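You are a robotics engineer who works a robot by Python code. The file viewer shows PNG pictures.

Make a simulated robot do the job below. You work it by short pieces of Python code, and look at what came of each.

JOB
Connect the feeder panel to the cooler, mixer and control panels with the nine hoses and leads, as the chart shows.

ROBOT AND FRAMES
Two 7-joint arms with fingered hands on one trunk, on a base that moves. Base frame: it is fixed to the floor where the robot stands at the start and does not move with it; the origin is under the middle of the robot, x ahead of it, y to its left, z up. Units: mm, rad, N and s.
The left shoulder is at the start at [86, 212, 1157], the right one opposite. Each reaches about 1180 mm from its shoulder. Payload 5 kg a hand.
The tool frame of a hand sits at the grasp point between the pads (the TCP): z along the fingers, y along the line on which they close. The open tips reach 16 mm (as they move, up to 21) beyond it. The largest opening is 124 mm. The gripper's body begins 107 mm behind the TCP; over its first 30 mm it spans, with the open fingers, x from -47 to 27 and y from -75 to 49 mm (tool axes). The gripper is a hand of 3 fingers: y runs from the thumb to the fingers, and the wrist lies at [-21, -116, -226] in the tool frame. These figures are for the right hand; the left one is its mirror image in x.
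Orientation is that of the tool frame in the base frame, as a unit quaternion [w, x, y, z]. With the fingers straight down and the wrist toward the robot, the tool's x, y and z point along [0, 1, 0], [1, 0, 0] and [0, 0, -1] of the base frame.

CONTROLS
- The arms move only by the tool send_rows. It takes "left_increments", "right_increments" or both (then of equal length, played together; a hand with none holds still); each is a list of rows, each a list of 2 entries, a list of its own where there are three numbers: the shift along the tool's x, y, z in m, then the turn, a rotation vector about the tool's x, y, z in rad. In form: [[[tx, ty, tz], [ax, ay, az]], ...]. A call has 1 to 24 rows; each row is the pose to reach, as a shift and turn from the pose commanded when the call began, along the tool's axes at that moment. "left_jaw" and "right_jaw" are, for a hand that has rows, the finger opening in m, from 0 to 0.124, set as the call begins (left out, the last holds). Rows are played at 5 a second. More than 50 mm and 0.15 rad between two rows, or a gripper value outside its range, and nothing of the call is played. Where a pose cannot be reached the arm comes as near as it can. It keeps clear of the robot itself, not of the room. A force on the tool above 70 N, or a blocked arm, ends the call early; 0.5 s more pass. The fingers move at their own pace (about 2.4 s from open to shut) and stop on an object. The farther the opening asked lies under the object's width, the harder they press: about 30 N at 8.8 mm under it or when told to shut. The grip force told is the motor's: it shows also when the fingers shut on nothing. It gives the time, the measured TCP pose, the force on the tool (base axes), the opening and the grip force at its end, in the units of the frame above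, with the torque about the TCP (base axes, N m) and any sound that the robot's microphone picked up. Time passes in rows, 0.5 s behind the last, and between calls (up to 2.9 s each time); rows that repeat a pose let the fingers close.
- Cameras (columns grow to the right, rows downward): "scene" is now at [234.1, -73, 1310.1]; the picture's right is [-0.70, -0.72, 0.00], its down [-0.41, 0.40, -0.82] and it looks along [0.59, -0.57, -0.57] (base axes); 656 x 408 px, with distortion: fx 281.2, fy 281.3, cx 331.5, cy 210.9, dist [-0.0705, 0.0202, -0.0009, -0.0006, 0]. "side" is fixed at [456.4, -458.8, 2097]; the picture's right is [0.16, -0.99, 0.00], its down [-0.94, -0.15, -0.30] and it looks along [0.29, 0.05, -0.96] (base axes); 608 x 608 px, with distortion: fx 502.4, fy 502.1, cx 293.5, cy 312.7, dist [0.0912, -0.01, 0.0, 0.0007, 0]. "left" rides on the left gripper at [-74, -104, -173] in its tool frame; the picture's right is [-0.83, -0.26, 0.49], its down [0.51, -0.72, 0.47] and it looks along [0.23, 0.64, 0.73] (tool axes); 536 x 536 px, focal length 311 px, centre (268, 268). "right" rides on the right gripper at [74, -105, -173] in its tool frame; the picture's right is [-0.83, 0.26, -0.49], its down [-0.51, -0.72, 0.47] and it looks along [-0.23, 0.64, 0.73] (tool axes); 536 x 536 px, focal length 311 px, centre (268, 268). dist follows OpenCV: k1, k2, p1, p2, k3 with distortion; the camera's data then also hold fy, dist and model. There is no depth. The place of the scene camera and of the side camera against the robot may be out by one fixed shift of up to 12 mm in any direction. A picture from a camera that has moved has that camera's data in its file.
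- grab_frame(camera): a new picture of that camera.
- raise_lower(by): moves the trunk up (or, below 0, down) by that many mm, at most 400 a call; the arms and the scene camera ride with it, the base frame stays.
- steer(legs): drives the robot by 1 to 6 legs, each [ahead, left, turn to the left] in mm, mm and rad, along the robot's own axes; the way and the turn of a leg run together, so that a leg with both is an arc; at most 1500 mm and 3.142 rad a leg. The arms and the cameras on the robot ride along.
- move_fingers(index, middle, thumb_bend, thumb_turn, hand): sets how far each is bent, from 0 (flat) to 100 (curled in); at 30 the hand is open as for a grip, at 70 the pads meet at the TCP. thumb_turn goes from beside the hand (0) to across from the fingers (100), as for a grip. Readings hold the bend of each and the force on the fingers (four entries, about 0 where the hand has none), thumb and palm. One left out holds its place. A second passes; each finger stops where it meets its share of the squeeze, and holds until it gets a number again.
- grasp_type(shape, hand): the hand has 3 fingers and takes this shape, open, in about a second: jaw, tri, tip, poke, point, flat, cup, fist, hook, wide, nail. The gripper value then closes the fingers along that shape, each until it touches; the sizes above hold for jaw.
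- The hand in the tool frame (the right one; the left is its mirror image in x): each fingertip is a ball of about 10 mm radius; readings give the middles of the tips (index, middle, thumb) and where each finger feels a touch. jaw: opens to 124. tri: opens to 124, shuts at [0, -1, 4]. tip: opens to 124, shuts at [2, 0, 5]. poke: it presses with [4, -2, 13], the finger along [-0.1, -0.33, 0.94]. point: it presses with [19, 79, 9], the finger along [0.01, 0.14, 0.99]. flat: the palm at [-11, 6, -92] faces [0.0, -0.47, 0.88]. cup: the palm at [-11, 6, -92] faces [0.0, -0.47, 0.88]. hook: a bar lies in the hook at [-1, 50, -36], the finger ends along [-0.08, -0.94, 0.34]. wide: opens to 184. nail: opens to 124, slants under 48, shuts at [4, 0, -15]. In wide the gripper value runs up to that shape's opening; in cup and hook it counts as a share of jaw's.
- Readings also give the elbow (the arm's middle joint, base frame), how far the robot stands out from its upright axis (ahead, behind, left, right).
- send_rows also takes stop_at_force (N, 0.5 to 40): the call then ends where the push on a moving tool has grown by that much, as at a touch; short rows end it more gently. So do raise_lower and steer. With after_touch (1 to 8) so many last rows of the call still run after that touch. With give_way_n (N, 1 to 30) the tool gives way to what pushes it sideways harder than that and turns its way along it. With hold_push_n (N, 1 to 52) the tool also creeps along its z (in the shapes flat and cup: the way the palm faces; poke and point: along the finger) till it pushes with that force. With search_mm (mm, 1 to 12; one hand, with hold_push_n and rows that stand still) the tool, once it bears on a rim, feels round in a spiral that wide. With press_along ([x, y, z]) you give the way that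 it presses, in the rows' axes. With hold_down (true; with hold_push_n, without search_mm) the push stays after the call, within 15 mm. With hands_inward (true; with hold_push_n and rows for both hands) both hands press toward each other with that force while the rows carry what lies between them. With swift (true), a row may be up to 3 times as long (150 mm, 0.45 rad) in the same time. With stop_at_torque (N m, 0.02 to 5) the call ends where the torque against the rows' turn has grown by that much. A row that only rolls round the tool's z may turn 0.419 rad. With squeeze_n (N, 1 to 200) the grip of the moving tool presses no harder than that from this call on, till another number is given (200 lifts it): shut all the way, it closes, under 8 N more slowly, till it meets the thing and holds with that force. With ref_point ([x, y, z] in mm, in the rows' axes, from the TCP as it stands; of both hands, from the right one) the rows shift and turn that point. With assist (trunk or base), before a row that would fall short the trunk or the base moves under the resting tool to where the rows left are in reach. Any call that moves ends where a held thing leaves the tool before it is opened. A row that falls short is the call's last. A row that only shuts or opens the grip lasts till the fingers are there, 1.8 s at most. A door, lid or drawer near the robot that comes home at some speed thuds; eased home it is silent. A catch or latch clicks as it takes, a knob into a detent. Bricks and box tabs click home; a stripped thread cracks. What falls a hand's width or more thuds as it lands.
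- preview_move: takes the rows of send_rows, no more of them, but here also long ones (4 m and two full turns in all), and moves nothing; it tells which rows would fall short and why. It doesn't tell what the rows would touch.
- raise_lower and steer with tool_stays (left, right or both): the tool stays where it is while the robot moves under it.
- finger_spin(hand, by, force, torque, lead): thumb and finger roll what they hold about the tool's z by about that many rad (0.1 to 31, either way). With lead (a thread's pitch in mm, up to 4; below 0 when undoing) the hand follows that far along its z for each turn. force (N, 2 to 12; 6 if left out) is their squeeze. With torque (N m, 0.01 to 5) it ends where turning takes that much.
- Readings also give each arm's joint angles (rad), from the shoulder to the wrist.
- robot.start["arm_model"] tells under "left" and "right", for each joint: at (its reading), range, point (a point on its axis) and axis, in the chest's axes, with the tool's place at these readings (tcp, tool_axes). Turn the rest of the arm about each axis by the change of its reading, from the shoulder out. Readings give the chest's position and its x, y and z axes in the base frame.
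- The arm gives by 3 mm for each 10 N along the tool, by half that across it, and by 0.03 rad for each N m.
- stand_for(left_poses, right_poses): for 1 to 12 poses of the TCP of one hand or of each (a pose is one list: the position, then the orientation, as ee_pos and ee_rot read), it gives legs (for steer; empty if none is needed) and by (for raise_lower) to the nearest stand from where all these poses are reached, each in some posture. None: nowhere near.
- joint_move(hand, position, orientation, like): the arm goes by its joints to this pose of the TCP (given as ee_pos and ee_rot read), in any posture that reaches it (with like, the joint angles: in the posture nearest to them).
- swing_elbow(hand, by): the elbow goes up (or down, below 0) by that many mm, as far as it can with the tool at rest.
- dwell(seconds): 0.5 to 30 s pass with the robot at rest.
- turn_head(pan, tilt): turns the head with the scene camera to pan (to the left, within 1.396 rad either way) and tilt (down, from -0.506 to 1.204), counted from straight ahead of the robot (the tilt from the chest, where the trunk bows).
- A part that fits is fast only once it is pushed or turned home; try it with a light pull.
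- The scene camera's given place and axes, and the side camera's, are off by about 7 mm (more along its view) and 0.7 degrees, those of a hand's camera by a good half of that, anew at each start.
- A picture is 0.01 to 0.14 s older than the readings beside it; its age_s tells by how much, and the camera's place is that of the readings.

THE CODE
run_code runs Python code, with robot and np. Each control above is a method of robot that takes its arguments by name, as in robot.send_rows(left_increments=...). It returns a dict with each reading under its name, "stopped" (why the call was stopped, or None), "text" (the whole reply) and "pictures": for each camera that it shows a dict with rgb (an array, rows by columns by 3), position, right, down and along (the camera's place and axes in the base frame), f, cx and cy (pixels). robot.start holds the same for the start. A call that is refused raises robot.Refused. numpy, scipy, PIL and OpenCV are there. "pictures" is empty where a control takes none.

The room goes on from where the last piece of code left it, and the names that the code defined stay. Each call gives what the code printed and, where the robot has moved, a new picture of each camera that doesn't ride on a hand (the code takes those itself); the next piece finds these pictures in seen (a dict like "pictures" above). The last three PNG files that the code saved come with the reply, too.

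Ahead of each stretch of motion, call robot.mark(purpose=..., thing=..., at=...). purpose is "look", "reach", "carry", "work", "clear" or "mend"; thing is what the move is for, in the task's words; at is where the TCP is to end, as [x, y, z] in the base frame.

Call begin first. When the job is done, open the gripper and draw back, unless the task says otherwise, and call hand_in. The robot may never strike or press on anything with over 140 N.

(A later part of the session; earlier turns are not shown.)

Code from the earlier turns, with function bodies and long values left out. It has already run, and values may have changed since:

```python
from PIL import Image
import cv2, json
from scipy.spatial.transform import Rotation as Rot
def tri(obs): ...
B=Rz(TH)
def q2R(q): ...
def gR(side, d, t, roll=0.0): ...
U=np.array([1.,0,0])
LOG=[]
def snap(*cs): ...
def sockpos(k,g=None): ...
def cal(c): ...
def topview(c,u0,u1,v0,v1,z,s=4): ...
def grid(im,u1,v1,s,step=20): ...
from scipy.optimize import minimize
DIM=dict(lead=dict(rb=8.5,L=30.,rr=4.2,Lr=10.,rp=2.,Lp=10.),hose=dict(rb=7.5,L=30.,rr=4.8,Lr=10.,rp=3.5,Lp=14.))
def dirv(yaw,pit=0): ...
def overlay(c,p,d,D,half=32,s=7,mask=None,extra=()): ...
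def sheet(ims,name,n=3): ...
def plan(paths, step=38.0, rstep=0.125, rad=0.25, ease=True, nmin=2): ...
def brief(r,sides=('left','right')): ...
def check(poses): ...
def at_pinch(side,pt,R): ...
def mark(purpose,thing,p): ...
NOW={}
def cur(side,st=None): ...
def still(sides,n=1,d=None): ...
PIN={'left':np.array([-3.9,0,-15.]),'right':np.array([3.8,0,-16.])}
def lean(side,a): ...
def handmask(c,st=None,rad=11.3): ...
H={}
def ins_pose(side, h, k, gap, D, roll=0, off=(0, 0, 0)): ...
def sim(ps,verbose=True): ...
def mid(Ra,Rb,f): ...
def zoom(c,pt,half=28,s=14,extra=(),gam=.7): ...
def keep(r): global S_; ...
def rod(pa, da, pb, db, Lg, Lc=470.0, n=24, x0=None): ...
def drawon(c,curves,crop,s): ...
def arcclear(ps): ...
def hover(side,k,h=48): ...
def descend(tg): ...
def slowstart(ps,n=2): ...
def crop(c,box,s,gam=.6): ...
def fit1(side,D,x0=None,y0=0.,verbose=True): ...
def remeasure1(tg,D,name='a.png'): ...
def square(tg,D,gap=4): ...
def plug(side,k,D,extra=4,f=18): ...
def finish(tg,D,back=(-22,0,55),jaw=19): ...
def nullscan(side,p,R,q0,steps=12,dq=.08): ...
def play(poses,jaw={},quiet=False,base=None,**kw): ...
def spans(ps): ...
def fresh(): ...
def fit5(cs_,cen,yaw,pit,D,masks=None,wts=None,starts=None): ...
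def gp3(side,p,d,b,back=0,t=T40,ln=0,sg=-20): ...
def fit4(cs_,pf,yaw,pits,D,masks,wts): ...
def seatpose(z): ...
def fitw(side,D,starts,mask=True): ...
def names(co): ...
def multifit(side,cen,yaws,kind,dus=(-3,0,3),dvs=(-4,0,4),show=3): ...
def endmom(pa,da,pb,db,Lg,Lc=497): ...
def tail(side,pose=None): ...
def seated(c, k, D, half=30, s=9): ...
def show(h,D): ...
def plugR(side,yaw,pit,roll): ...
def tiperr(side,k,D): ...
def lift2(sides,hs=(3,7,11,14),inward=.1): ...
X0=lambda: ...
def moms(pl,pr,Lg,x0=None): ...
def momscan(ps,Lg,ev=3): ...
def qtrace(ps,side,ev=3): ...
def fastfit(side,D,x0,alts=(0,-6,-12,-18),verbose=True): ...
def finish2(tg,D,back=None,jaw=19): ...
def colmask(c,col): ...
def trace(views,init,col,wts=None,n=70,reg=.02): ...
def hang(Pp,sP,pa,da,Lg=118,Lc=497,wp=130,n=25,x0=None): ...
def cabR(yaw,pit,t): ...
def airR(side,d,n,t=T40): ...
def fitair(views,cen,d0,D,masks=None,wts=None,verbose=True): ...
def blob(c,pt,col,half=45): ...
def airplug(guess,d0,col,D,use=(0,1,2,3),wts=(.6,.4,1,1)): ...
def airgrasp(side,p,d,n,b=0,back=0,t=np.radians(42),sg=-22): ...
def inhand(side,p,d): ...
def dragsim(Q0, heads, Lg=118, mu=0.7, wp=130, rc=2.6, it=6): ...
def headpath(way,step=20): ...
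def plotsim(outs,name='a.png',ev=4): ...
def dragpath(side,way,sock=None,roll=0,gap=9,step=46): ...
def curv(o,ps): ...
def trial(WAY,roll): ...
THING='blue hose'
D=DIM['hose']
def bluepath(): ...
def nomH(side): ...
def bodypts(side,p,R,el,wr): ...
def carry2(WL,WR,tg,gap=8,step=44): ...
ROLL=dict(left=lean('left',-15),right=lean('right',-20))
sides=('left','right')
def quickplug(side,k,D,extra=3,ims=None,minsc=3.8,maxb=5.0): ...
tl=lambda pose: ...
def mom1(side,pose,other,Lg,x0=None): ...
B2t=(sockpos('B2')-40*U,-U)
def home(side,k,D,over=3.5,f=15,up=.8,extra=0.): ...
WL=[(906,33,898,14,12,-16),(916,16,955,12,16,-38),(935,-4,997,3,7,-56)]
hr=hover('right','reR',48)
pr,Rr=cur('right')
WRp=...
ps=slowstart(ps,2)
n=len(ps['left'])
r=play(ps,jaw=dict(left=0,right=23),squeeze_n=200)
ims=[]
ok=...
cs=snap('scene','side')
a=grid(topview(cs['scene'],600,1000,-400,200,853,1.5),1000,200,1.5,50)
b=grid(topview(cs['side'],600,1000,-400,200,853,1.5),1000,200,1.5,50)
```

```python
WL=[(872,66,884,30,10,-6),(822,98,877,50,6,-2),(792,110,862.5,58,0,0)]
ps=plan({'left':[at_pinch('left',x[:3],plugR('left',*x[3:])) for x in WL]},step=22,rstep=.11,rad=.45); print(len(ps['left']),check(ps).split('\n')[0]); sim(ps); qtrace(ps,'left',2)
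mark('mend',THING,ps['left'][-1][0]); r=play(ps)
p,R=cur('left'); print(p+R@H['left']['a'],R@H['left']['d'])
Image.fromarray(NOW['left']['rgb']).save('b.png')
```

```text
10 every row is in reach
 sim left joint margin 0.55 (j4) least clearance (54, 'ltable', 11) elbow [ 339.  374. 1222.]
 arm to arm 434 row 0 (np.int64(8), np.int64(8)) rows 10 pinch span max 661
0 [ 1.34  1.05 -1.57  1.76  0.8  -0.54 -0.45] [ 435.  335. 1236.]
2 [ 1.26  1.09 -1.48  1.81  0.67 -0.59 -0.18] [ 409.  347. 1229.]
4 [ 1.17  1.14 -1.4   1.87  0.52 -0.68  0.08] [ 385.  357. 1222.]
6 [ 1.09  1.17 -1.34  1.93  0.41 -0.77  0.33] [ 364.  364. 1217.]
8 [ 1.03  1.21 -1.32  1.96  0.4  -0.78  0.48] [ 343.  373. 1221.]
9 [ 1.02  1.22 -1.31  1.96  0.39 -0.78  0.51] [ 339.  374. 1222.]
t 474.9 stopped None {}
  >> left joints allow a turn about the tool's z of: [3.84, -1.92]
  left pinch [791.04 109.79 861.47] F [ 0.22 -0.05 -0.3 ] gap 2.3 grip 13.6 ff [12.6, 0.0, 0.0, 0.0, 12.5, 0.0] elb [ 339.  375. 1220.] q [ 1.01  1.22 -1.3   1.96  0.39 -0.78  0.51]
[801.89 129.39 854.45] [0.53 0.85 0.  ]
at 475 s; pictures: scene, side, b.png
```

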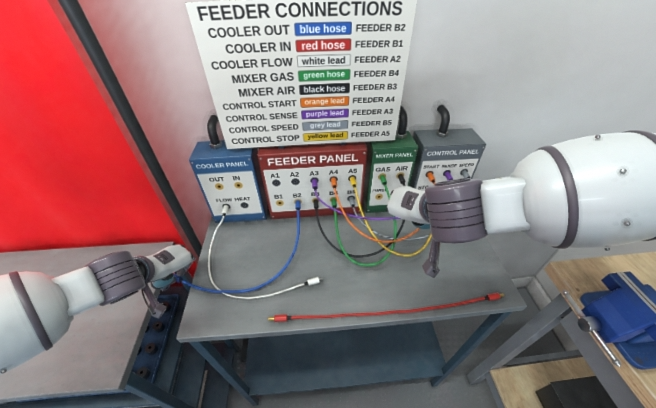

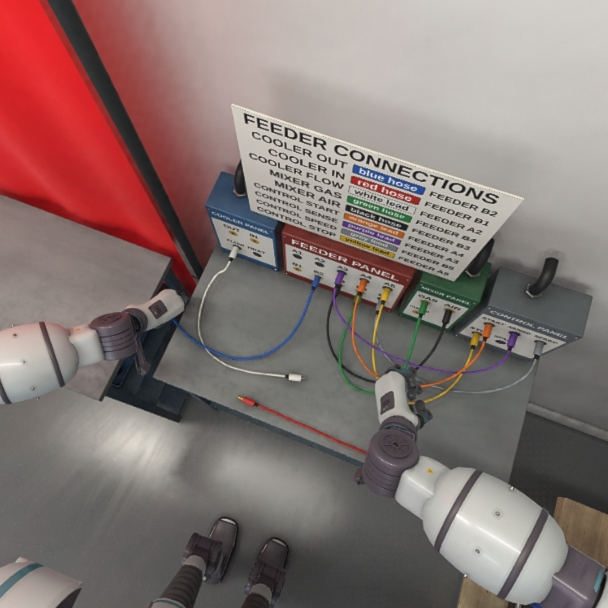

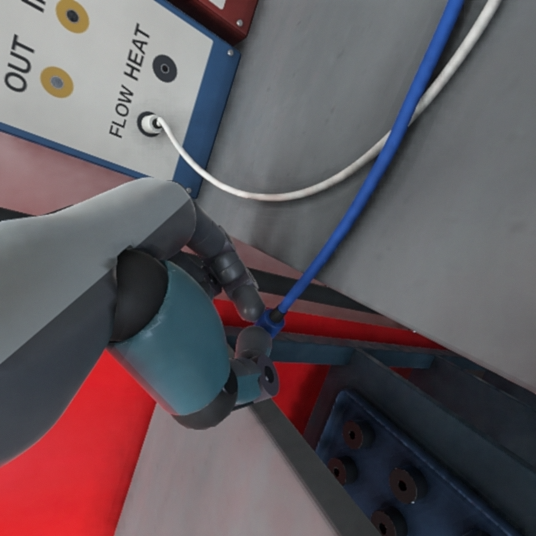

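```python
p,R=cur('left'); c0=p+R@(H['left']['a']-15*H['left']['d']); d0=R@H['left']['d']
r=keep(robot.send_rows(**still(('left',),1),left_jaw=.025)); brief(r,['left'])
cs=snap('scene','side'); vs=[NOW['left'],cs['scene'],cs['side']]
sheet([zoom(c,c0,hf,sc_,[c0]) for c,hf,sc_ in zip(vs,(56,20,20),(5,14,14))],'a.png')
```

```text
t 476.1 stopped None {}
  >> left joints allow a turn about the tool's z of: [3.84, -1.92]
  left pinch [791.06 109.83 861.68] F [-0.14  0.17 -0.1 ] gap 26.2 grip 0.1 ff [0.0, 0.1, 0.0, 0.0, 0.1, 0.0] elb [ 338.  374. 1222.] q [ 1.01  1.22 -1.3   1.96  0.39 -0.78  0.5 ]
at 477 s; pictures: scene, side, a.png
```

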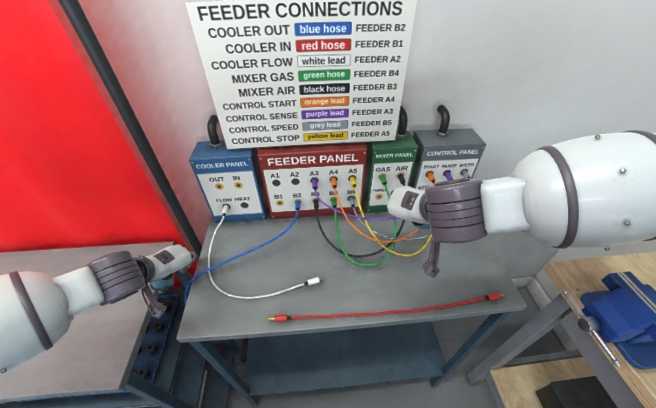

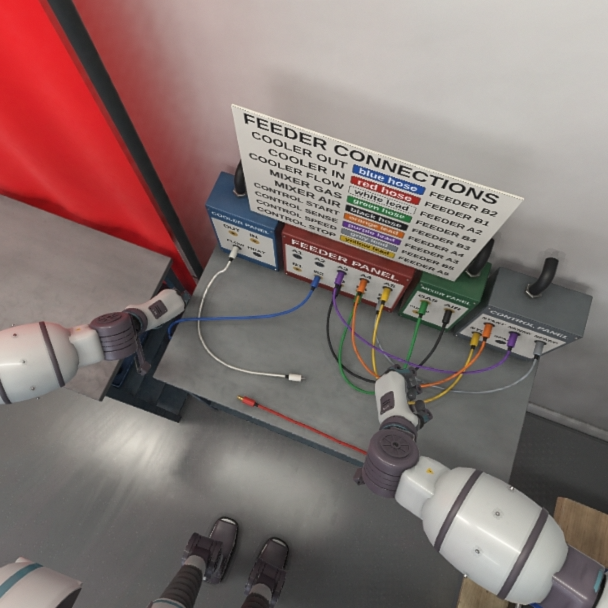

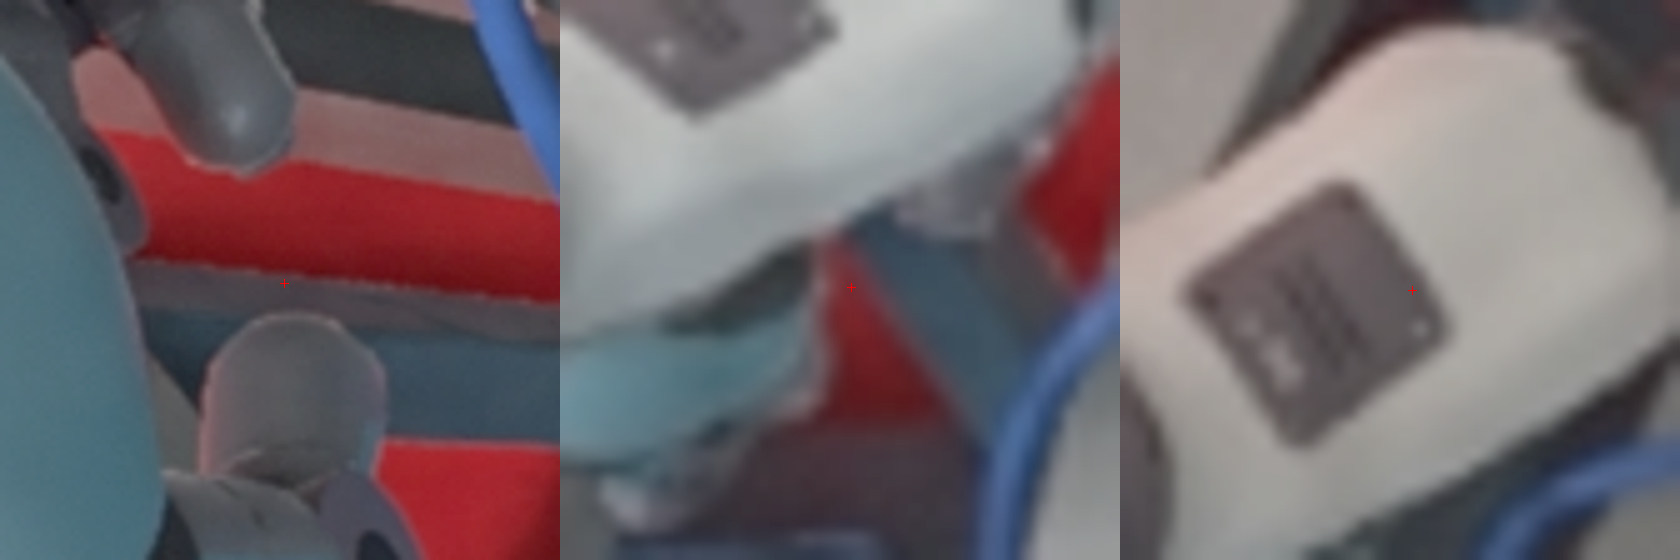

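```python
fresh(); cs=snap('scene','side')
sheet([crop(cs['scene'],(150,230,270,350),5),crop(cs['side'],(120,280,240,400),5),cv2.resize(NOW['left']['rgb'],(600,600))],'a.png')
a=grid(topview(cs['scene'],600,1000,-400,200,853,1.5),1000,200,1.5,50); b=grid(topview(cs['side'],600,1000,-400,200,853,1.5),1000,200,1.5,50)
Image.fromarray(np.hstack([a,b])).save('b.png')
```

```text
at 480 s; pictures: a.png, b.png
```

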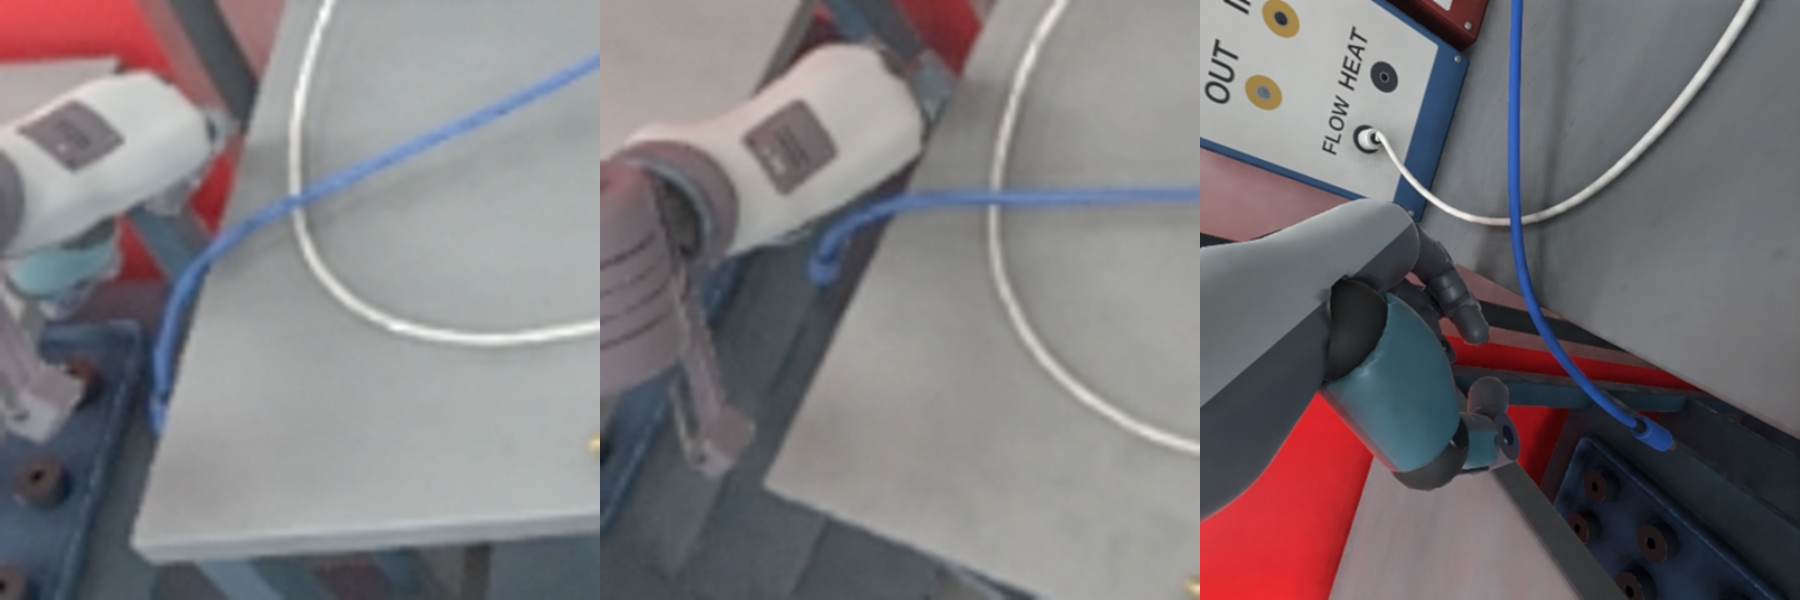

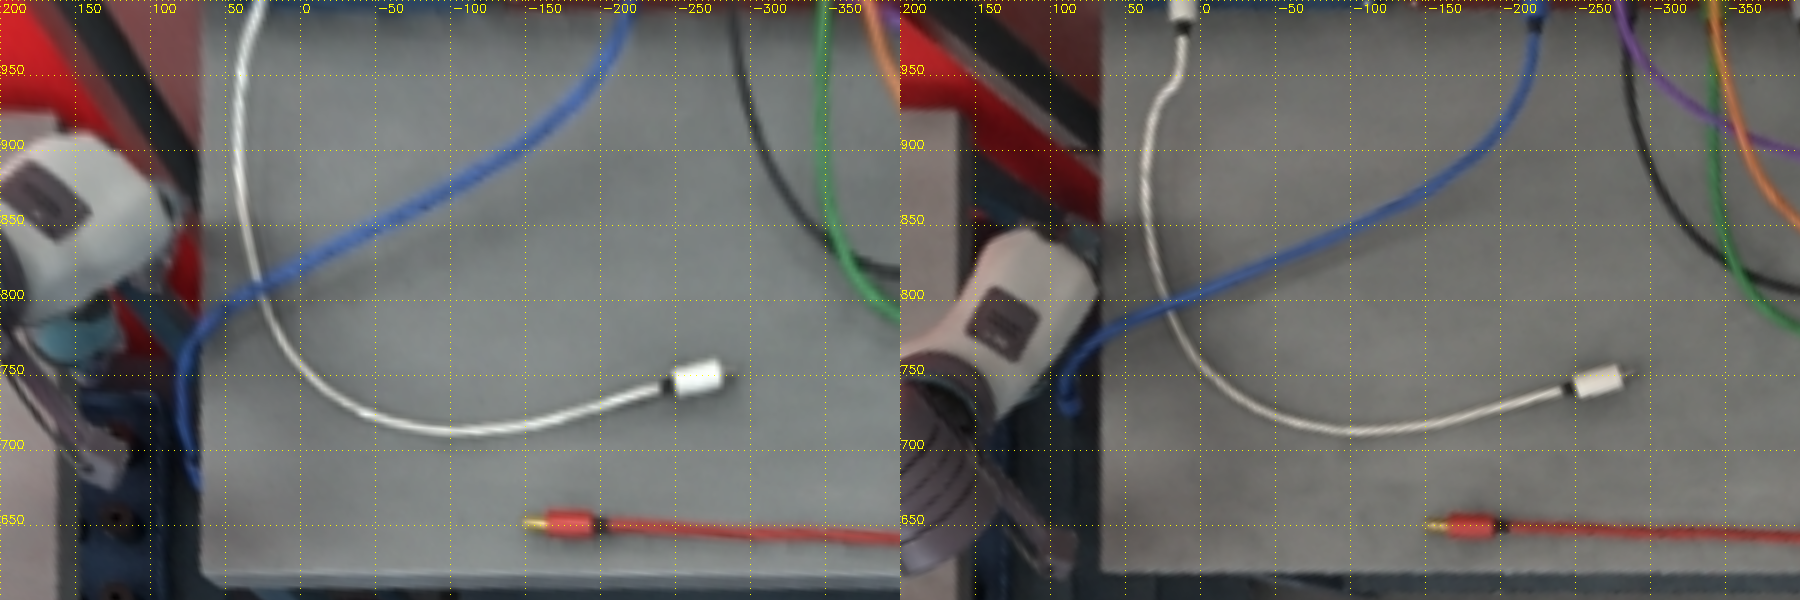

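```python
def tp(a,b): t_=tri([a,b]); print(B.T@t_[0],t_[1]); return B.T@t_[0]
pc=tp((cal(cs['side']),(120+224/5-.5,280+265/5-.5)),(cal(NOW['left']),(457*536/600,437*536/600)))
init=[sockpos('B2')-40*U,(900,-212,918),(860,-140,905),(825,-40,888),(790,45,866),(765,95,830),(752,120,780),pc+[0,-3,25]]
QB=trace([cs['scene'],cs['side'],NOW['left']],init,'blue'); sl=np.r_[0,np.cumsum(np.linalg.norm(np.diff(QB,axis=0),axis=1))]
for q,s_ in zip(QB[::4],sl[::4]): print(round(s_),np.round(q))
print(sl[-1])
sheet([drawon(cs['scene'],[(QB,(255,255,0))],(160,180,320,340),4),drawon(cs['side'],[(QB,(255,255,0))],(160,240,320,400),4),drawon(NOW['left'],[(QB,(255,255,0))],(0,0,536,536),1.19)],'a.png')
```

```text
[753.13 137.01 715.02] [0.9, 0.9]
0 [ 953. -231.  923.]
35 [ 924. -220.  908.]
65 [ 900. -204.  902.]
93 [ 880. -184.  900.]
120 [ 864. -161.  900.]
149 [ 850. -137.  900.]
177 [ 838. -111.  898.]
206 [827. -84. 894.]
237 [817. -56. 889.]
267 [806. -28. 885.]
298 [796.   1. 881.]
328 [787.  29. 874.]
357 [779.  54. 863.]
384 [772.  76. 847.]
413 [764.  94. 826.]
444 [756. 108. 800.]
474 [752. 120. 773.]
503 [758. 129. 747.]
509.79578414765245
at 480 s; pictures: a.png
```

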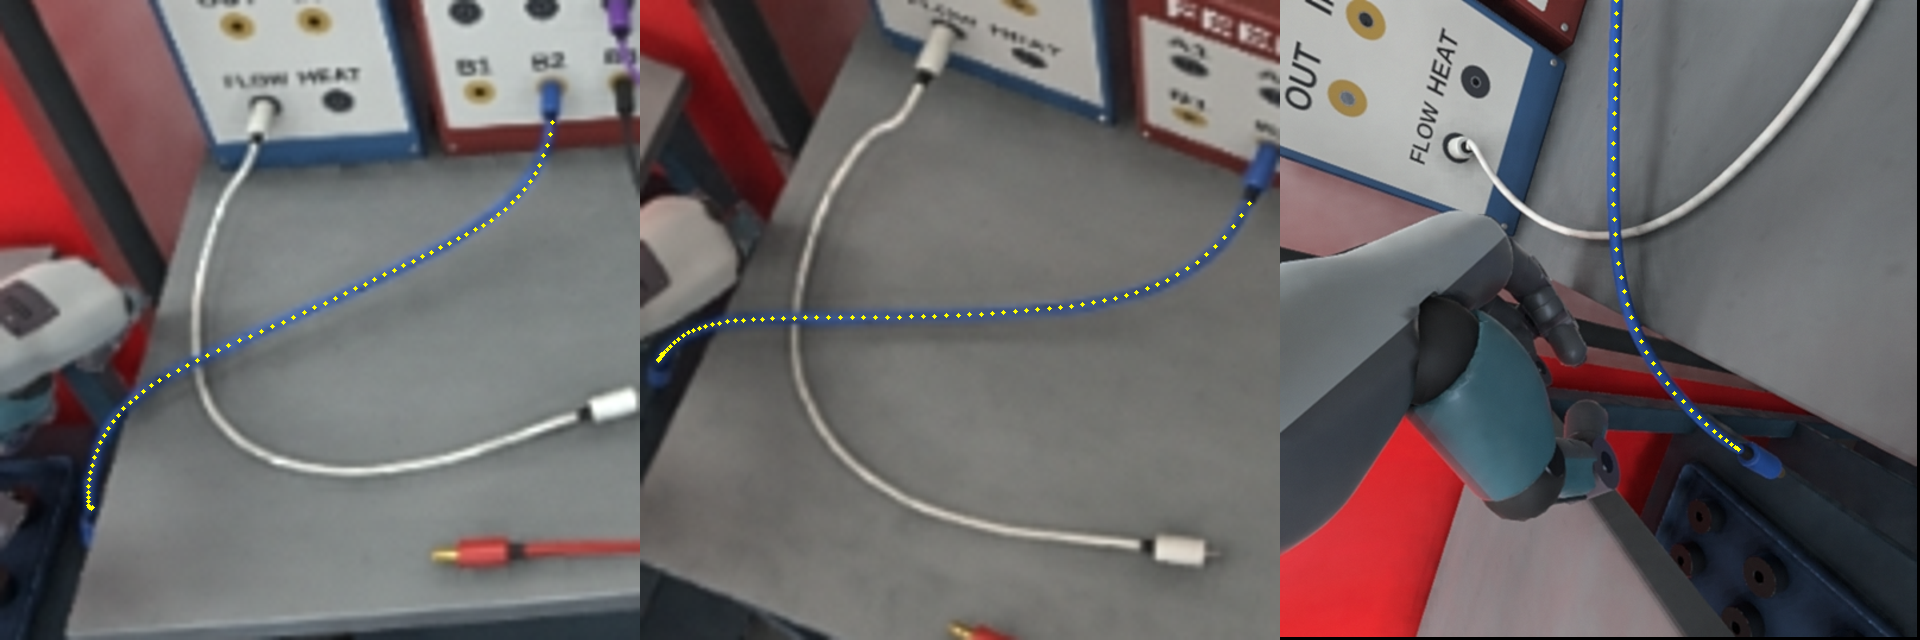

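```python
def rod2(pa,da,cons,Lg,wp,x0,Lc=497,n=25,table=True):
    # hose from a fixed tail; cons: list of (arc length, point, direction or None); free plug at the end
    l=np.r_[np.full(n,Lc/n),40.]; wt=np.r_[l[:-1],0.]; wt[-2]=l[0]/2+wp*.38; wt[-1]=wp*.62; cb=np.full(n+1,Lg**3/l[0]); cb[0]*=2; cb[-1]*=2
    def E(x):
        X=np.vstack([pa,x.reshape(-1,3)]); e=np.diff(X,axis=0); ln=np.linalg.norm(e,axis=1); t=e/ln[:,None]; k=np.diff(np.vstack([da,t]),axis=0)
        en=.5*(cb[:,None]*k*k).sum(); gk=cb[:,None]*k; gt=gk-np.vstack([gk[1:],np.zeros(3)]); G=np.zeros_like(X)
        for s_,Pp,dd in cons:
            i=min(int(s_/l[0]),n); f=(s_-i*l[0])/l[i]; r_=X[i]*(1-f)+X[i+1]*f-Pp; en+=100*r_@r_; G[i]+=200*r_*(1-f); G[i+1]+=200*r_*f
            if dd is not None: q=t[i]-dd; en+=1e6*q@q; gt[i]+=2e6*q
        ge=(gt-t*(gt*t).sum(1)[:,None])/ln[:,None]+300*(ln-l)[:,None]*t; en+=150*((ln-l)**2).sum()
        g=ge-np.vstack([ge[1:],np.zeros(3)])+G[1:]; en+=(wt*X[1:,2]).sum(); g[:,2]+=wt
        if table: pen=np.maximum(853.4-X[1:,2],0)*(X[1:,1]<69); en+=15*(pen**2).sum(); g[:,2]-=30*pen
        return en,g.ravel()
    s=minimize(E,np.ravel(x0[1:]),jac=True,method='L-BFGS-B',options=dict(maxiter=4000,maxfun=8000,ftol=1e-13,maxcor=30)); return np.vstack([pa,s.x.reshape(-1,3)])
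ss=np.r_[np.linspace(0,497,26)]; X0b=np.array([np.interp(ss*sl[-1]/505,sl,QB[:,i]) for i in range(3)]).T; X0b=np.vstack([X0b,pc+[0,3,-15]])
pe=np.array([np.interp(374,sl,QB[:,i]) for i in range(3)]); print(pe)
from scipy.spatial import cKDTree
Qd=np.array([np.interp(np.linspace(0,sl[-1],500),sl,QB[:,i]) for i in range(3)]).T; kd=cKDTree(Qd); res_=[]
for Lg in(110,130,150,180):
  for wp in(100,200,300,450,700):
    for se in(360,370):
        Q=rod2(B2t[0],-U,[(se,pe,None)],Lg,wp,X0b,table=False); c_=Q[-1]*.62+Q[-2]*.38
        res_.append((np.sqrt((kd.query(Q[:-1])[0]**2).mean())+.3*np.linalg.norm(c_-pc),Lg,wp,se,np.round(c_)))
for x in sorted(res_,key=lambda a:a[0])[:8]: print(x)
```

```text
[774.83  67.85 853.56]
(np.float64(10.91829896751672), 130, 200, 360, array([753., 146., 708.]))
(np.float64(13.318369917138424), 130, 300, 370, array([760., 131., 709.]))
(np.float64(13.52035260983558), 150, 300, 360, array([756., 146., 705.]))
(np.float64(13.545346685151006), 130, 200, 370, array([757., 147., 720.]))
(np.float64(13.769873154704957), 110, 200, 370, array([758., 130., 712.]))
(np.float64(14.590599894935886), 130, 300, 360, array([757., 130., 697.]))
(np.float64(14.729433976333375), 150, 300, 370, array([759., 146., 717.]))
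(np.float64(14.94163957634084), 110, 200, 360, array([756., 128., 700.]))
at 480 s; pictures: none, as the robot has not moved
```

```python
LGH,WPH=130,240
sP=300; Pp=np.array([np.interp(sP*sl[-1]/505,sl,QB[:,i]) for i in range(3)]); tg_=np.array([np.interp(sP+25,sl,QB[:,i])-np.interp(sP-25,sl,QB[:,i]) for i in range(3)]); tg_/=np.linalg.norm(tg_)
yw0,pt0=np.degrees(np.arctan2(tg_[1],tg_[0])),np.degrees(np.arcsin(tg_[2])); print(Pp,yw0,pt0)
for P1,yw,pt in(((775,-45,1065),75,15),((775,-60,1060),65,25),((765,-80,1050),55,25),((770,-90,1050),45,25)):
  P1=np.array(P1,float); x0=X0b+(P1-Pp)*np.minimum(1,np.arange(27)/15)[:,None]
  for dd in(dirv(np.radians(yw),np.radians(pt)),None):
    Q=rod2(B2t[0],-U,[(sP,P1,dd)],LGH,WPH,x0); d=(Q[-1]-Q[-2])/40; t_=(Q[16]-Q[15])/19.9
    print(P1,'chord',round(np.linalg.norm(P1-B2t[0])),'clamped' if dd is not None else 'free   ','tangent %.0f %.0f'%(np.degrees(np.arctan2(t_[1],t_[0])),np.degrees(np.arcsin(t_[2]))),'front',np.round(Q[-1]),'yaw %.0f pitch %.0f'%(np.degrees(np.arctan2(d[1],d[0])),np.degrees(np.arcsin(d[2]))))
# how the orange cable was pinched
for l in LOG:
    if 345<l['t']<358 and 'right_ee_pos' in l:
        p=B.T@np.array(l['right_ee_pos']); R=B.T@q2R(l['right_ee_rot']); print(l['t'],p+R@PIN['right'],R[:,2],l['right_finger_gap'],l['right_fingertips'])
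```

```text
[795.08   5.57 879.66] 108.68812789594222 -11.022970825103505
[ 775.  -45. 1065.] chord 294 clamped tangent 76 14 front [811.  92. 894.] yaw 76 pitch -74
[ 775.  -45. 1065.] chord 294 free    tangent 115 -20 front [729.  52. 853.] yaw 115 pitch -81
[ 775.  -60. 1060.] chord 283 clamped tangent 66 23 front [838.  76. 903.] yaw 66 pitch -71
[ 775.  -60. 1060.] chord 283 free    tangent 113 -21 front [729.  45. 852.] yaw 113 pitch -77
[ 765.  -80. 1050.] chord 273 clamped tangent 56 23 front [850.  44. 894.] yaw 56 pitch -71
[ 765.  -80. 1050.] chord 273 free    tangent 114 -20 front [713.  36. 850.] yaw 114 pitch -71
[ 770.  -90. 1050.] chord 264 clamped tangent 46 23 front [876.  18. 894.] yaw 46 pitch -71
[ 770.  -90. 1050.] chord 264 free    tangent 110 -21 front [726.  30. 850.] yaw 110 pitch -71
348.2 [ 820.07 -459.5  1006.2 ] [ 0.16  0.26 -0.95] 20.2 [[5.1, 20.3, -13.7], [-12.5, -4.8, -56.9], [2.1, -21.1, -15.7]]
349.7 [ 828.51 -451.17  970.69] [ 0.16  0.27 -0.95] 14.8 [[5.3, 18.4, -14.8], [-13.7, -3.4, -56.8], [2.7, -17.3, -17.2]]
351.2 [ 828.56 -451.36  970.69] [ 0.16  0.27 -0.95] 0.0 [[7.0, 4.4, -15.0], [-12.9, -5.6, -61.7], [4.1, -9.2, -16.7]]
352.6 [ 822.26 -465.69 1012.24] [ 0.13  0.23 -0.96] 0.0 [[7.0, 4.4, -15.0], [-12.5, -2.8, -70.9], [4.1, -9.2, -16.7]]
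356.1 [ 805.99 -554.69 1185.72] [-0.01  0.17 -0.99] 0.0 [[7.0, 4.4, -15.0], [-12.5, -2.8, -70.9], [3.3, -8.4, -17.3]]
at 480 s; pictures: none, as the robot has not moved
```

```python
sP=287; Pp=np.array([np.interp(sP*sl[-1]/505,sl,QB[:,i]) for i in range(3)]); print(Pp)
Rc=cabR(109,-9,-22); print(Rc)
cage=at_pinch('right',Pp+Rc[:,2]*8,Rc); precage=(cage[0]-Rc[:,2]*55,Rc)
Rl1=cabR(100,0,-25); lifted=at_pinch('right',(772,-55,1088),Rl1)
Q=rod2(B2t[0],-U,[(sP,np.array([772,-55,1095.]),None)],LGH,WPH,X0b+(np.array([772,-55,1095.])-Pp)*np.minimum(1,np.arange(27)/15)[:,None]); dH=(Q[-1]-Q[-2])/40; pH=Q[-1]; print(pH,dH)
def nomD(side,b=1.):
    R=gR(side,U,np.radians(42),0); tcp=-R@PIN[side]; return dict(a=R.T@(np.array([22.,0,-b])-tcp),d=R.T@U)
H['left']=nomD('left')
for hd in(30,60,90,115):
    n_=-dirv(np.radians(hd),0); g=airgrasp('left',pH,dH,n_,b=.5); w=airgrasp('left',pH,dH,n_,b=.5,back=90); e=ins_pose('left',H['left'],'OUT',6,D,lean('left',-12))
    p,R=cur('left')
    ps=plan({'left':[at_pinch('left',(790,150,930),mid(R,w[1],.4)),w,g,at_pinch('left',(860,40,980),mid(g[1],e[1],.55)),e],'right':[lifted]*5},step=44,rstep=.13,rad=.1); ps['right']=[lifted]*len(ps['left'])
    print(hd,'rot',np.degrees(Rot.from_matrix(R.T@g[1]).magnitude()).round(),np.degrees(Rot.from_matrix(e[1].T@g[1]).magnitude()).round()); qtrace(ps,'left',4)
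```

```text
[799.23  -6.67 881.95]
[[-0.32  0.95 -0.07]
 [ 0.92  0.33  0.21]
 [ 0.22  0.   -0.97]]
[710.64  40.12 875.13] [-0.11  0.17 -0.99]
30 rot 77.0 100.0
0 [ 1.03  1.23 -1.31  1.96  0.45 -0.76  0.47] [ 337.  376. 1226.]
4 [ 1.15  1.26 -1.35  1.89  0.93 -0.71  0.15] [ 338.  383. 1254.]
8 [ 1.23  1.27 -1.34  1.79  1.37 -0.78 -0.18] [ 344.  384. 1267.]
12 [ 1.27  1.19 -1.31  1.6   1.8  -1.03 -0.45] [ 379.  369. 1256.]
16 [ 1.27  0.98 -1.29  1.3   2.17 -1.43 -0.55] [ 452.  318. 1216.]
20 [ 1.21  1.01 -1.3   1.44  2.11 -1.31 -0.62] [ 434.  325. 1205.]
24 [ 1.32  1.   -1.27  1.52  1.87 -1.21 -0.83] [ 453.  322. 1231.]
28 [ 1.35  0.99 -1.25  1.62  1.62 -1.01 -1.04] [ 459.  321. 1240.]
32 [ 1.32  0.98 -1.25  1.69  1.37 -0.76 -1.22] [ 462.  316. 1230.]
33 [ 1.32  0.97 -1.26  1.7   1.35 -0.73 -1.24] [ 462.  316. 1229.]
60 rot 69.0 110.0
0 [ 1.02  1.23 -1.3   1.96  0.44 -0.76  0.49] [ 336.  376. 1225.]
4 [ 1.1   1.27 -1.32  1.92  0.8  -0.69  0.31] [ 330.  385. 1251.]
8 [ 1.17  1.3  -1.32  1.85  1.18 -0.69  0.09] [ 326.  390. 1268.]
12 [ 1.2   1.3  -1.29  1.74  1.67 -0.78 -0.14] [ 331.  389. 1271.]
16 [ 1.14  1.24 -1.24  1.6   2.19 -0.97 -0.25] [ 347.  379. 1248.]
20 [ 1.12  1.19 -1.27  1.68  2.03 -0.85 -0.33] [ 362.  369. 1232.]
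24 [ 1.24  1.12 -1.25  1.67  1.81 -0.9  -0.57] [ 402.  354. 1238.]
28 [ 1.31  1.05 -1.25  1.68  1.6  -0.87 -0.85] [ 433.  338. 1240.]
32 [ 1.33  0.99 -1.27  1.7   1.4  -0.76 -1.15] [ 457.  321. 1235.]
34 [ 1.34  0.98 -1.28  1.7   1.35 -0.73 -1.24] [ 463.  316. 1232.]
90 rot 72.0 124.0
0 [ 1.01  1.23 -1.3   1.96  0.42 -0.76  0.51] [ 336.  376. 1225.]
4 [ 1.05  1.28 -1.28  1.94  0.66 -0.69  0.49] [ 323.  386. 1248.]
8 [ 1.09  1.33 -1.28  1.91  0.91 -0.64  0.43] [ 311.  393. 1267.]
12 [ 1.1   1.39 -1.26  1.91  1.26 -0.57  0.41] [ 290.  401. 1286.]
16 [ 1.03  1.48 -1.27  1.96  1.75 -0.42  0.42] [ 255.  409. 1307.]
20 [ 1.04  1.34 -1.32  1.93  1.46 -0.38  0.48] [ 303.  394. 1261.]
24 [ 1.16  1.24 -1.28  1.86  1.5  -0.54 -0.01] [ 347.  380. 1252.]
28 [ 1.26  1.15 -1.27  1.78  1.49 -0.65 -0.49] [ 392.  361. 1248.]
32 [ 1.33  1.05 -1.29  1.74  1.41 -0.69 -0.89] [ 436.  336. 1242.]
36 [ 1.37  0.98 -1.32  1.7   1.37 -0.71 -1.23] [ 465.  317. 1241.]
115 rot 82.0 139.0
0 [ 1.01  1.23 -1.3   1.96  0.41 -0.77  0.52] [ 335.  376. 1224.]
4 [ 1.01  1.28 -1.25  1.97  0.52 -0.71  0.63] [ 318.  386. 1243.]
8 [ 1.01  1.34 -1.22  1.97  0.63 -0.65  0.74] [ 301.  395. 1261.]
12 [ 0.95  1.42 -1.18  2.02  0.67 -0.58  1.05] [ 271.  404. 1285.]
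16 [ 0.81  1.54 -1.14  2.19  0.41 -0.5   1.82] [ 230.  413. 1322.]
20 [ 0.79  1.37 -1.2   2.14  0.18 -0.55  2.  ] [ 271.  398. 1251.]
24 [ 1.05  1.32 -1.33  2.04  0.45 -0.46  1.3 ] [ 308.  392. 1259.]
28 [ 1.38  1.26 -1.56  1.93  0.84 -0.38  0.51] [ 358.  382. 1282.]
32 [ 1.63  1.15 -1.76  1.83  1.2  -0.37 -0.23] [ 414.  361. 1310.]
36 [ 1.74  1.03 -1.86  1.74  1.44 -0.42 -0.88] [ 465.  333. 1330.]
39 [ 1.77  0.98 -1.87  1.7   1.52 -0.47 -1.18] [ 489.  316. 1336.]
at 480 s; pictures: none, as the robot has not moved
```

```python
n_=-dirv(np.radians(72),0); gL=airgrasp('left',pH+[15,10,10],dH,n_,b=.5,back=110)
p,R=cur('left'); pr,Rr=cur('right')
ps=plan({'left':[at_pinch('left',(792,135,905),mid(R,gL[1],.25)),at_pinch('left',(780,150,965),mid(R,gL[1],.7)),gL],
         'right':[at_pinch('right',(775,-370,1060),mid(Rr,Rc,.3)),at_pinch('right',(795,-80,1000),mid(Rr,Rc,.88)),precage]},step=44,rstep=.13,rad=.45)
print(gL[0]+gL[1]@PIN['left'],len(ps['left']),check(ps).split('\n')[0]); sim(ps); arcclear(ps); qtrace(ps,'right',4)
p2={'left':ps['left']+[gL]*5,'right':ps['right']+[cage,at_pinch('right',(797,-8,950),Rc),at_pinch('right',(785,-25,1020),Rc),at_pinch('right',(775,-45,1070),Rl1),lifted]}; sim(p2); print(check(p2).split('\n')[0])
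```

```text
[762.47 111.55 989.18] 15 every row is in reach
 sim left joint margin 0.56 (j4) least clearance (57, 'ltable', 11) elbow [ 312.  395. 1275.]
 sim right joint margin 0.18 (j4) least clearance (106, 'table', 11) elbow [ 657. -553. 1210.]
 arm to arm 103 row 14 (np.int64(13), np.int64(8)) rows 15 pinch span max 639
 arcs left {}
 arcs right {}
0 [ 1.97  0.99 -2.09  2.33  0.46 -1.26  0.69] [ 497. -866. 1388.]
4 [ 1.88  0.7  -1.91  2.21  0.68 -1.3   1.  ] [ 595. -765. 1375.]
8 [ 1.73  0.47 -1.77  2.    0.75 -1.21  1.26] [ 647. -667. 1316.]
12 [ 1.55  0.26 -1.71  1.74  0.68 -1.07  1.45] [ 660. -572. 1233.]
14 [ 1.5   0.22 -1.71  1.67  0.65 -1.03  1.48] [ 657. -553. 1210.]
 sim left joint margin 0.56 (j4) least clearance (57, 'ltable', 11) elbow [ 312.  395. 1275.]
 sim right joint margin 0.18 (j4) least clearance (52, 'table', 11) elbow [ 653. -627. 1258.]
 arm to arm 88 row 16 (np.int64(13), np.int64(13)) rows 20 pinch span max 639
every row is in reach
at 480 s; pictures: scene, side
```

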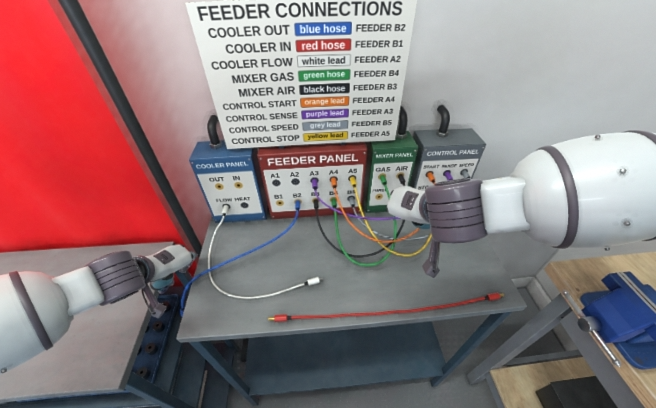

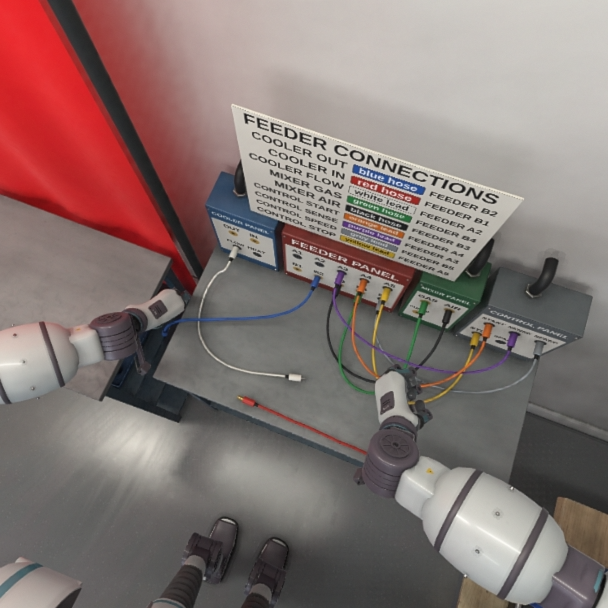

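```python
mark('mend',THING,cage[0]); r=play(ps,jaw=dict(left=28,right=24))
cs=snap('scene','side')
QB2=trace([cs['scene'],cs['side'],NOW['left'],NOW['right']],QB[::9].tolist()+[QB[-1]],'blue')
sl2=np.r_[0,np.cumsum(np.linalg.norm(np.diff(QB2,axis=0),axis=1))]; i=np.argmin(np.linalg.norm(QB2-Pp,axis=1)); print(QB2[i-2:i+3],sl2[i],Pp)
sheet([drawon(NOW[s_],[(QB2,(255,255,0)),([Pp],(255,0,0))],(0,0,536,536),1.5) for s_ in sides],'a.png')
```

```text
t 484.0 stopped None {}
  >> left joints allow a turn about the tool's z of: [1.92, -3.491]
  >> right joints allow a turn about the tool's z of: [2.094, -0.698]
  left pinch [762.58 110.2  990.17] F [ 0.14 -0.17  0.5 ] gap 27.2 grip 0.0 ff [0.0, 0.1, 0.0, 0.0, 0.1, 0.1] elb [ 313.  393. 1273.] q [ 1.11  1.33 -1.2   1.68  2.16 -0.82 -0.08]
  right pinch [801.61 -14.5  927.48] F [0.28 0.57 0.  ] gap 23.3 grip 0.0 ff [0.1, 0.1, 0.1, 0.1, 0.0, 0.1] elb [ 656. -551. 1212.] q [ 1.5   0.22 -1.71  1.67  0.65 -1.03  1.48]
[[813.04 -44.33 887.13]
 [806.26 -25.83 883.99]
 [799.98  -8.51 881.01]
 [794.43   6.89 878.33]
 [789.89  19.66 876.07]] 344.148597969966 [799.23  -6.67 881.95]
at 484 s; pictures: scene, side, a.png
```

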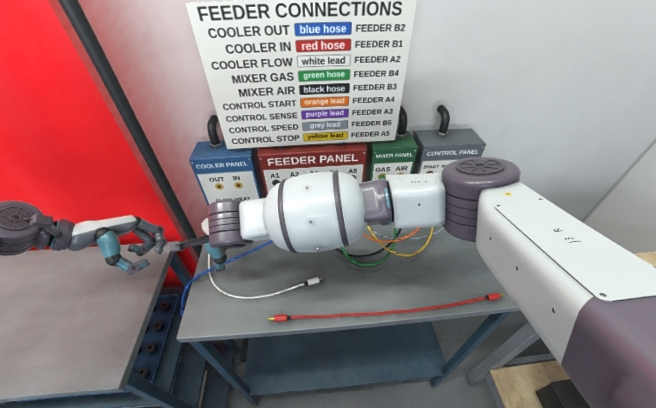

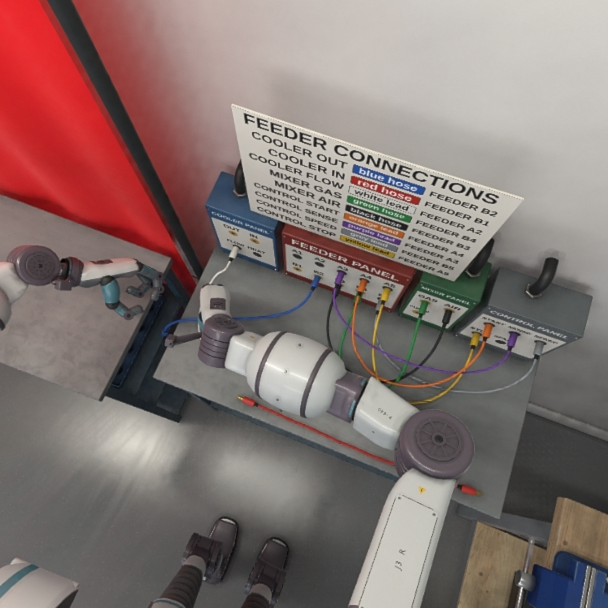

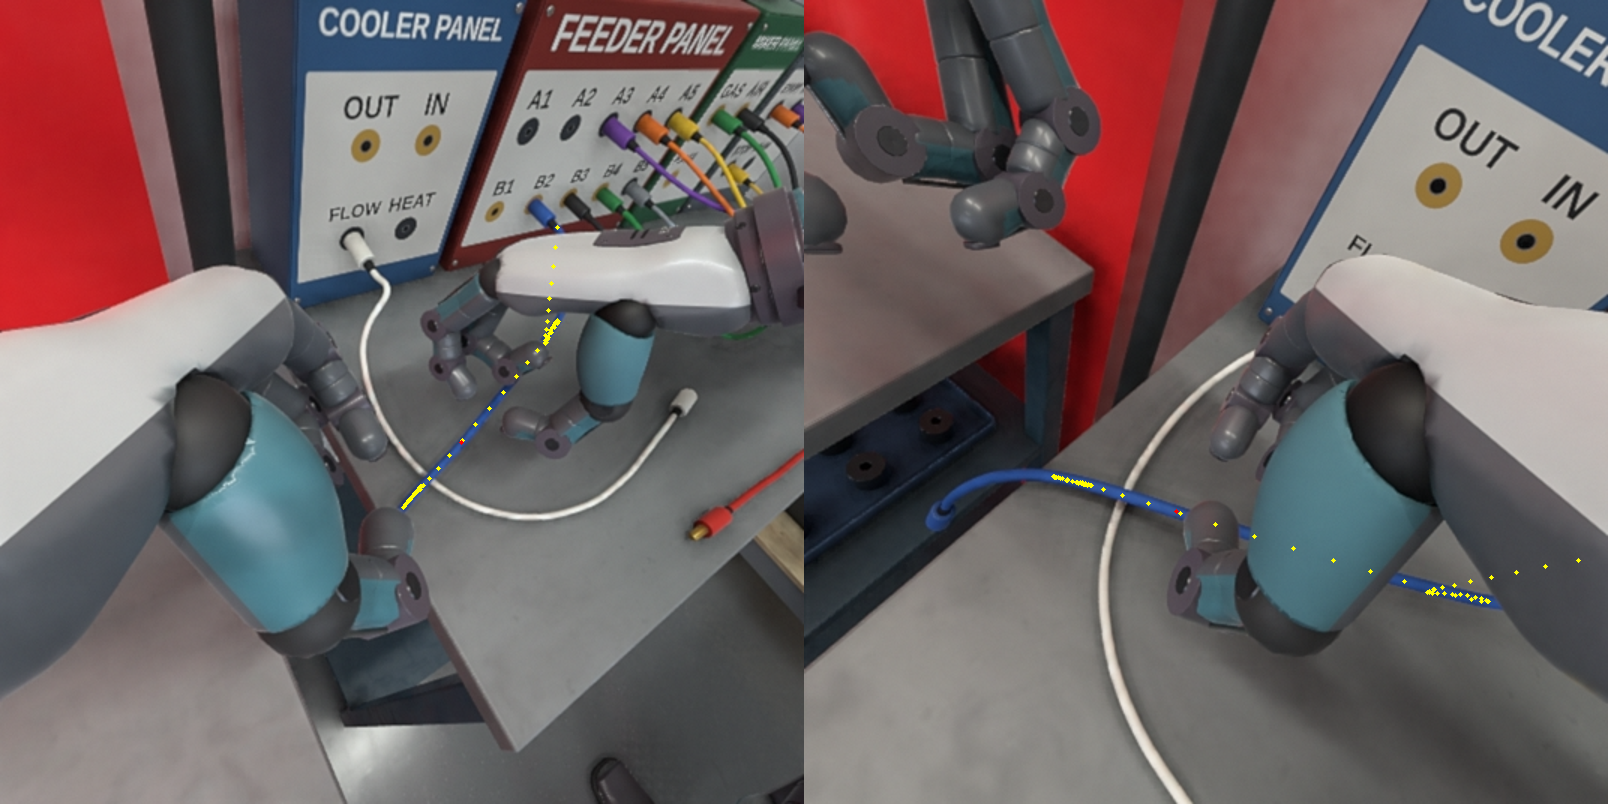

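```python
cage=at_pinch('right',Pp+[0,0,-.5]+Rc[:,2]*10,Rc)
r=play(plan({'right':[cage]},step=16),stop_at_force=None) if False else play(plan({'right':[cage]},step=16))
r=keep(robot.send_rows(**still(('right',),1),right_jaw=0,squeeze_n=15)); brief(r,['right'])
im1=NOW['right']['rgb'].copy()
mark('mend',THING,lifted[0])
ps=plan({'right':[at_pinch('right',(797,-6,950),Rc),at_pinch('right',(786,-22,1025),Rc),lifted]},step=16,rad=.45); print(len(ps['right']))
r=play(ps); 
Image.fromarray(np.hstack([im1,NOW['right']['rgb'],NOW['left']['rgb']])).save('a.png')
```

```text
t 485.4 stopped None {}
  >> right joints allow a turn about the tool's z of: [2.269, -0.698]
  right pinch [799.71  -5.57 870.5 ] F [ 0.85  0.8  -0.4 ] gap 23.3 grip 0.0 ff [0.1, 0.0, 0.1, 0.0, 0.0, 0.0] elb [ 646. -537. 1176.] q [ 1.43  0.19 -1.74  1.59  0.59 -0.97  1.48]
t 487.8 stopped None {}
  >> right joints allow a turn about the tool's z of: [2.269, -0.698]
  right pinch [799.8   -5.58 870.52] F [ 0.12 -0.08 -0.5 ] gap 0.0 grip 15.1 ff [0.0, 0.0, 0.0, 0.0, 0.0, 0.1] elb [ 646. -537. 1176.] q [ 1.43  0.19 -1.74  1.59  0.59 -0.97  1.48]
16
t 491.9 stopped None {}
  >> right joints allow a turn about the tool's z of: [1.745, -0.873]
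  right pinch [ 774.04  -59.24 1084.58] F [ 6.65 -6.01 -7.4 ] gap 0.0 grip 15.4 ff [0.1, 0.0, 0.0, 0.1, 0.0, 0.0] elb [ 649. -630. 1259.] q [ 1.57  0.39 -1.53  1.97  0.74 -1.16  1.68]
at 493 s; pictures: scene, side, a.png
```

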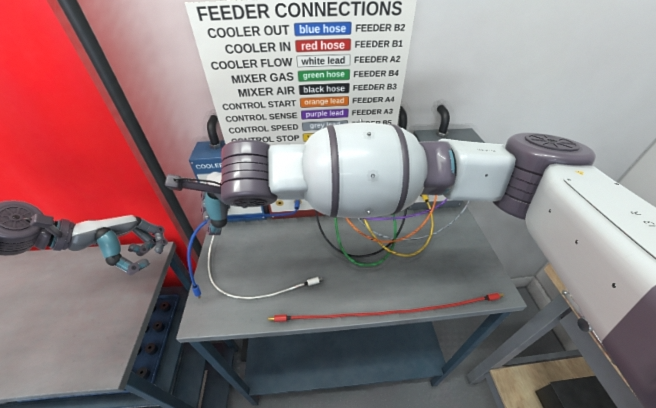

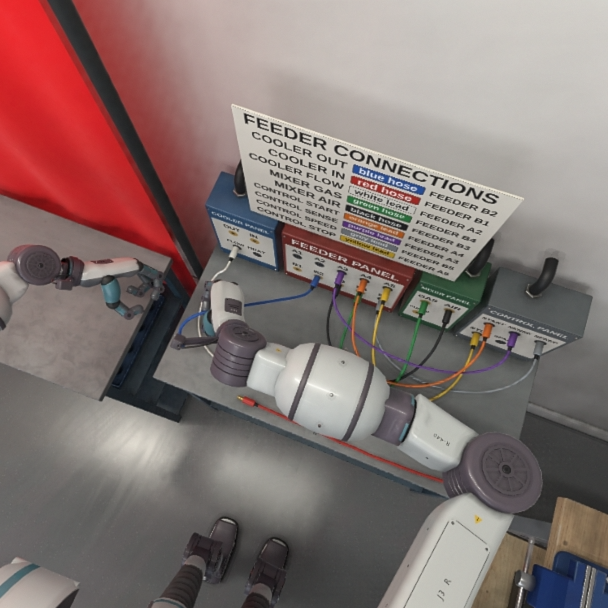

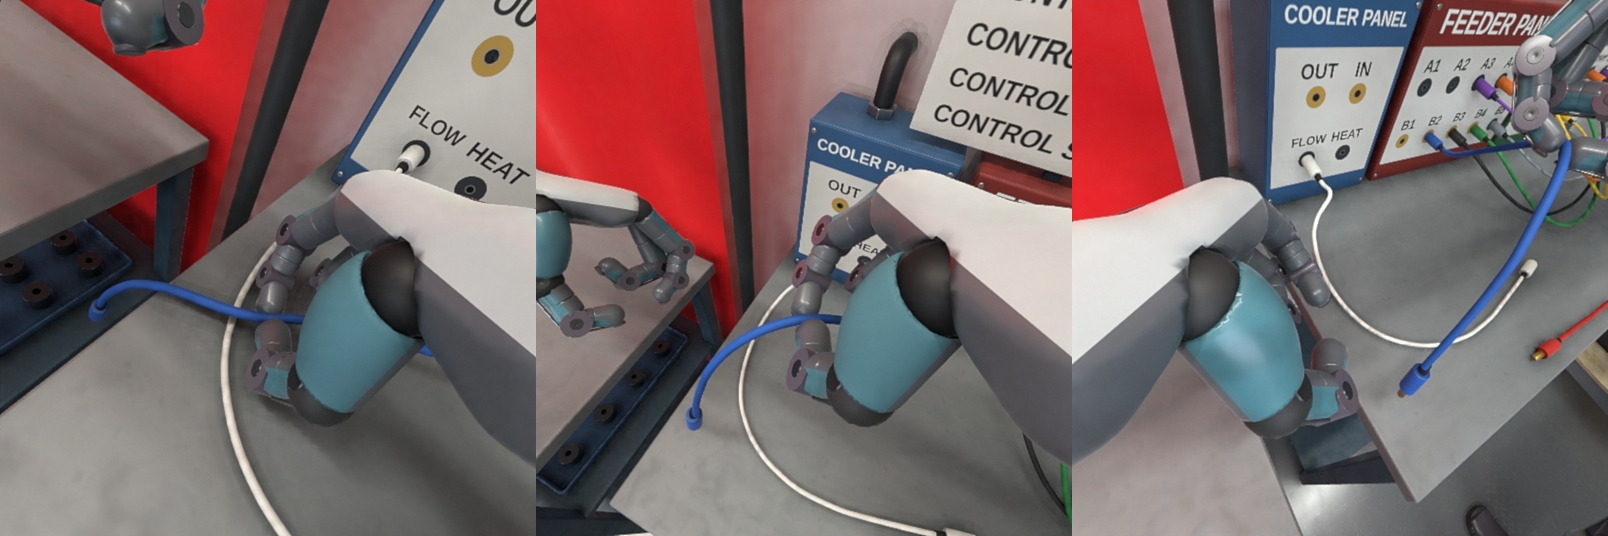

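```python
fresh(); print(B.T@np.array(S_['right_wrist_force']))
def ptri(obs): t_=tri([(cal(c),uv) for c,uv in obs]); print(B.T@t_[0],t_[1]); return B.T@t_[0]
cs=snap('scene','side')
c0=ptri([(NOW['right'],(158,419)),(NOW['left'],(343,380)),(cs['scene'],(196,291))])
p_,d_=fitair([NOW['left'],NOW['right'],cs['scene']],c0,(-.05,.25,-.97),D,wts=[1,1,.6],masks=[handmask(NOW['left']),handmask(NOW['right']),None])
sheet([overlay(c,p_,d_,D,hf,sc_) for c,hf,sc_ in((NOW['left'],40,7),(NOW['right'],28,10),(cs['scene'],20,14))]+[seated(NOW['left'],'B2',D,20,14),seated(NOW['left'],'FLOW',DIM['lead'],20,14)],'a.png')
```

```text
[ 6.65 -6.01 -7.4 ]
[710.44  25.25 900.85] [3.5, 6.7, 3.6]
  -1233 [714.38  37.04 895.55] [-0.11  0.33 -0.94]
  -1205 [713.21  36.69 894.01] [ 0.09  0.29 -0.95]
  -1205 [713.21  36.66 894.04] [ 0.09  0.29 -0.95]
  -1165 [713.72  39.56 886.16] [-0.11  0.31 -0.95]
B2 offset [ 1.57 -0.18  0.24] [ 0.31 -1.56] -584
FLOW offset [-0.49  0.05 -0.06] [-0.35  4.94] -556
at 496 s; pictures: a.png
```

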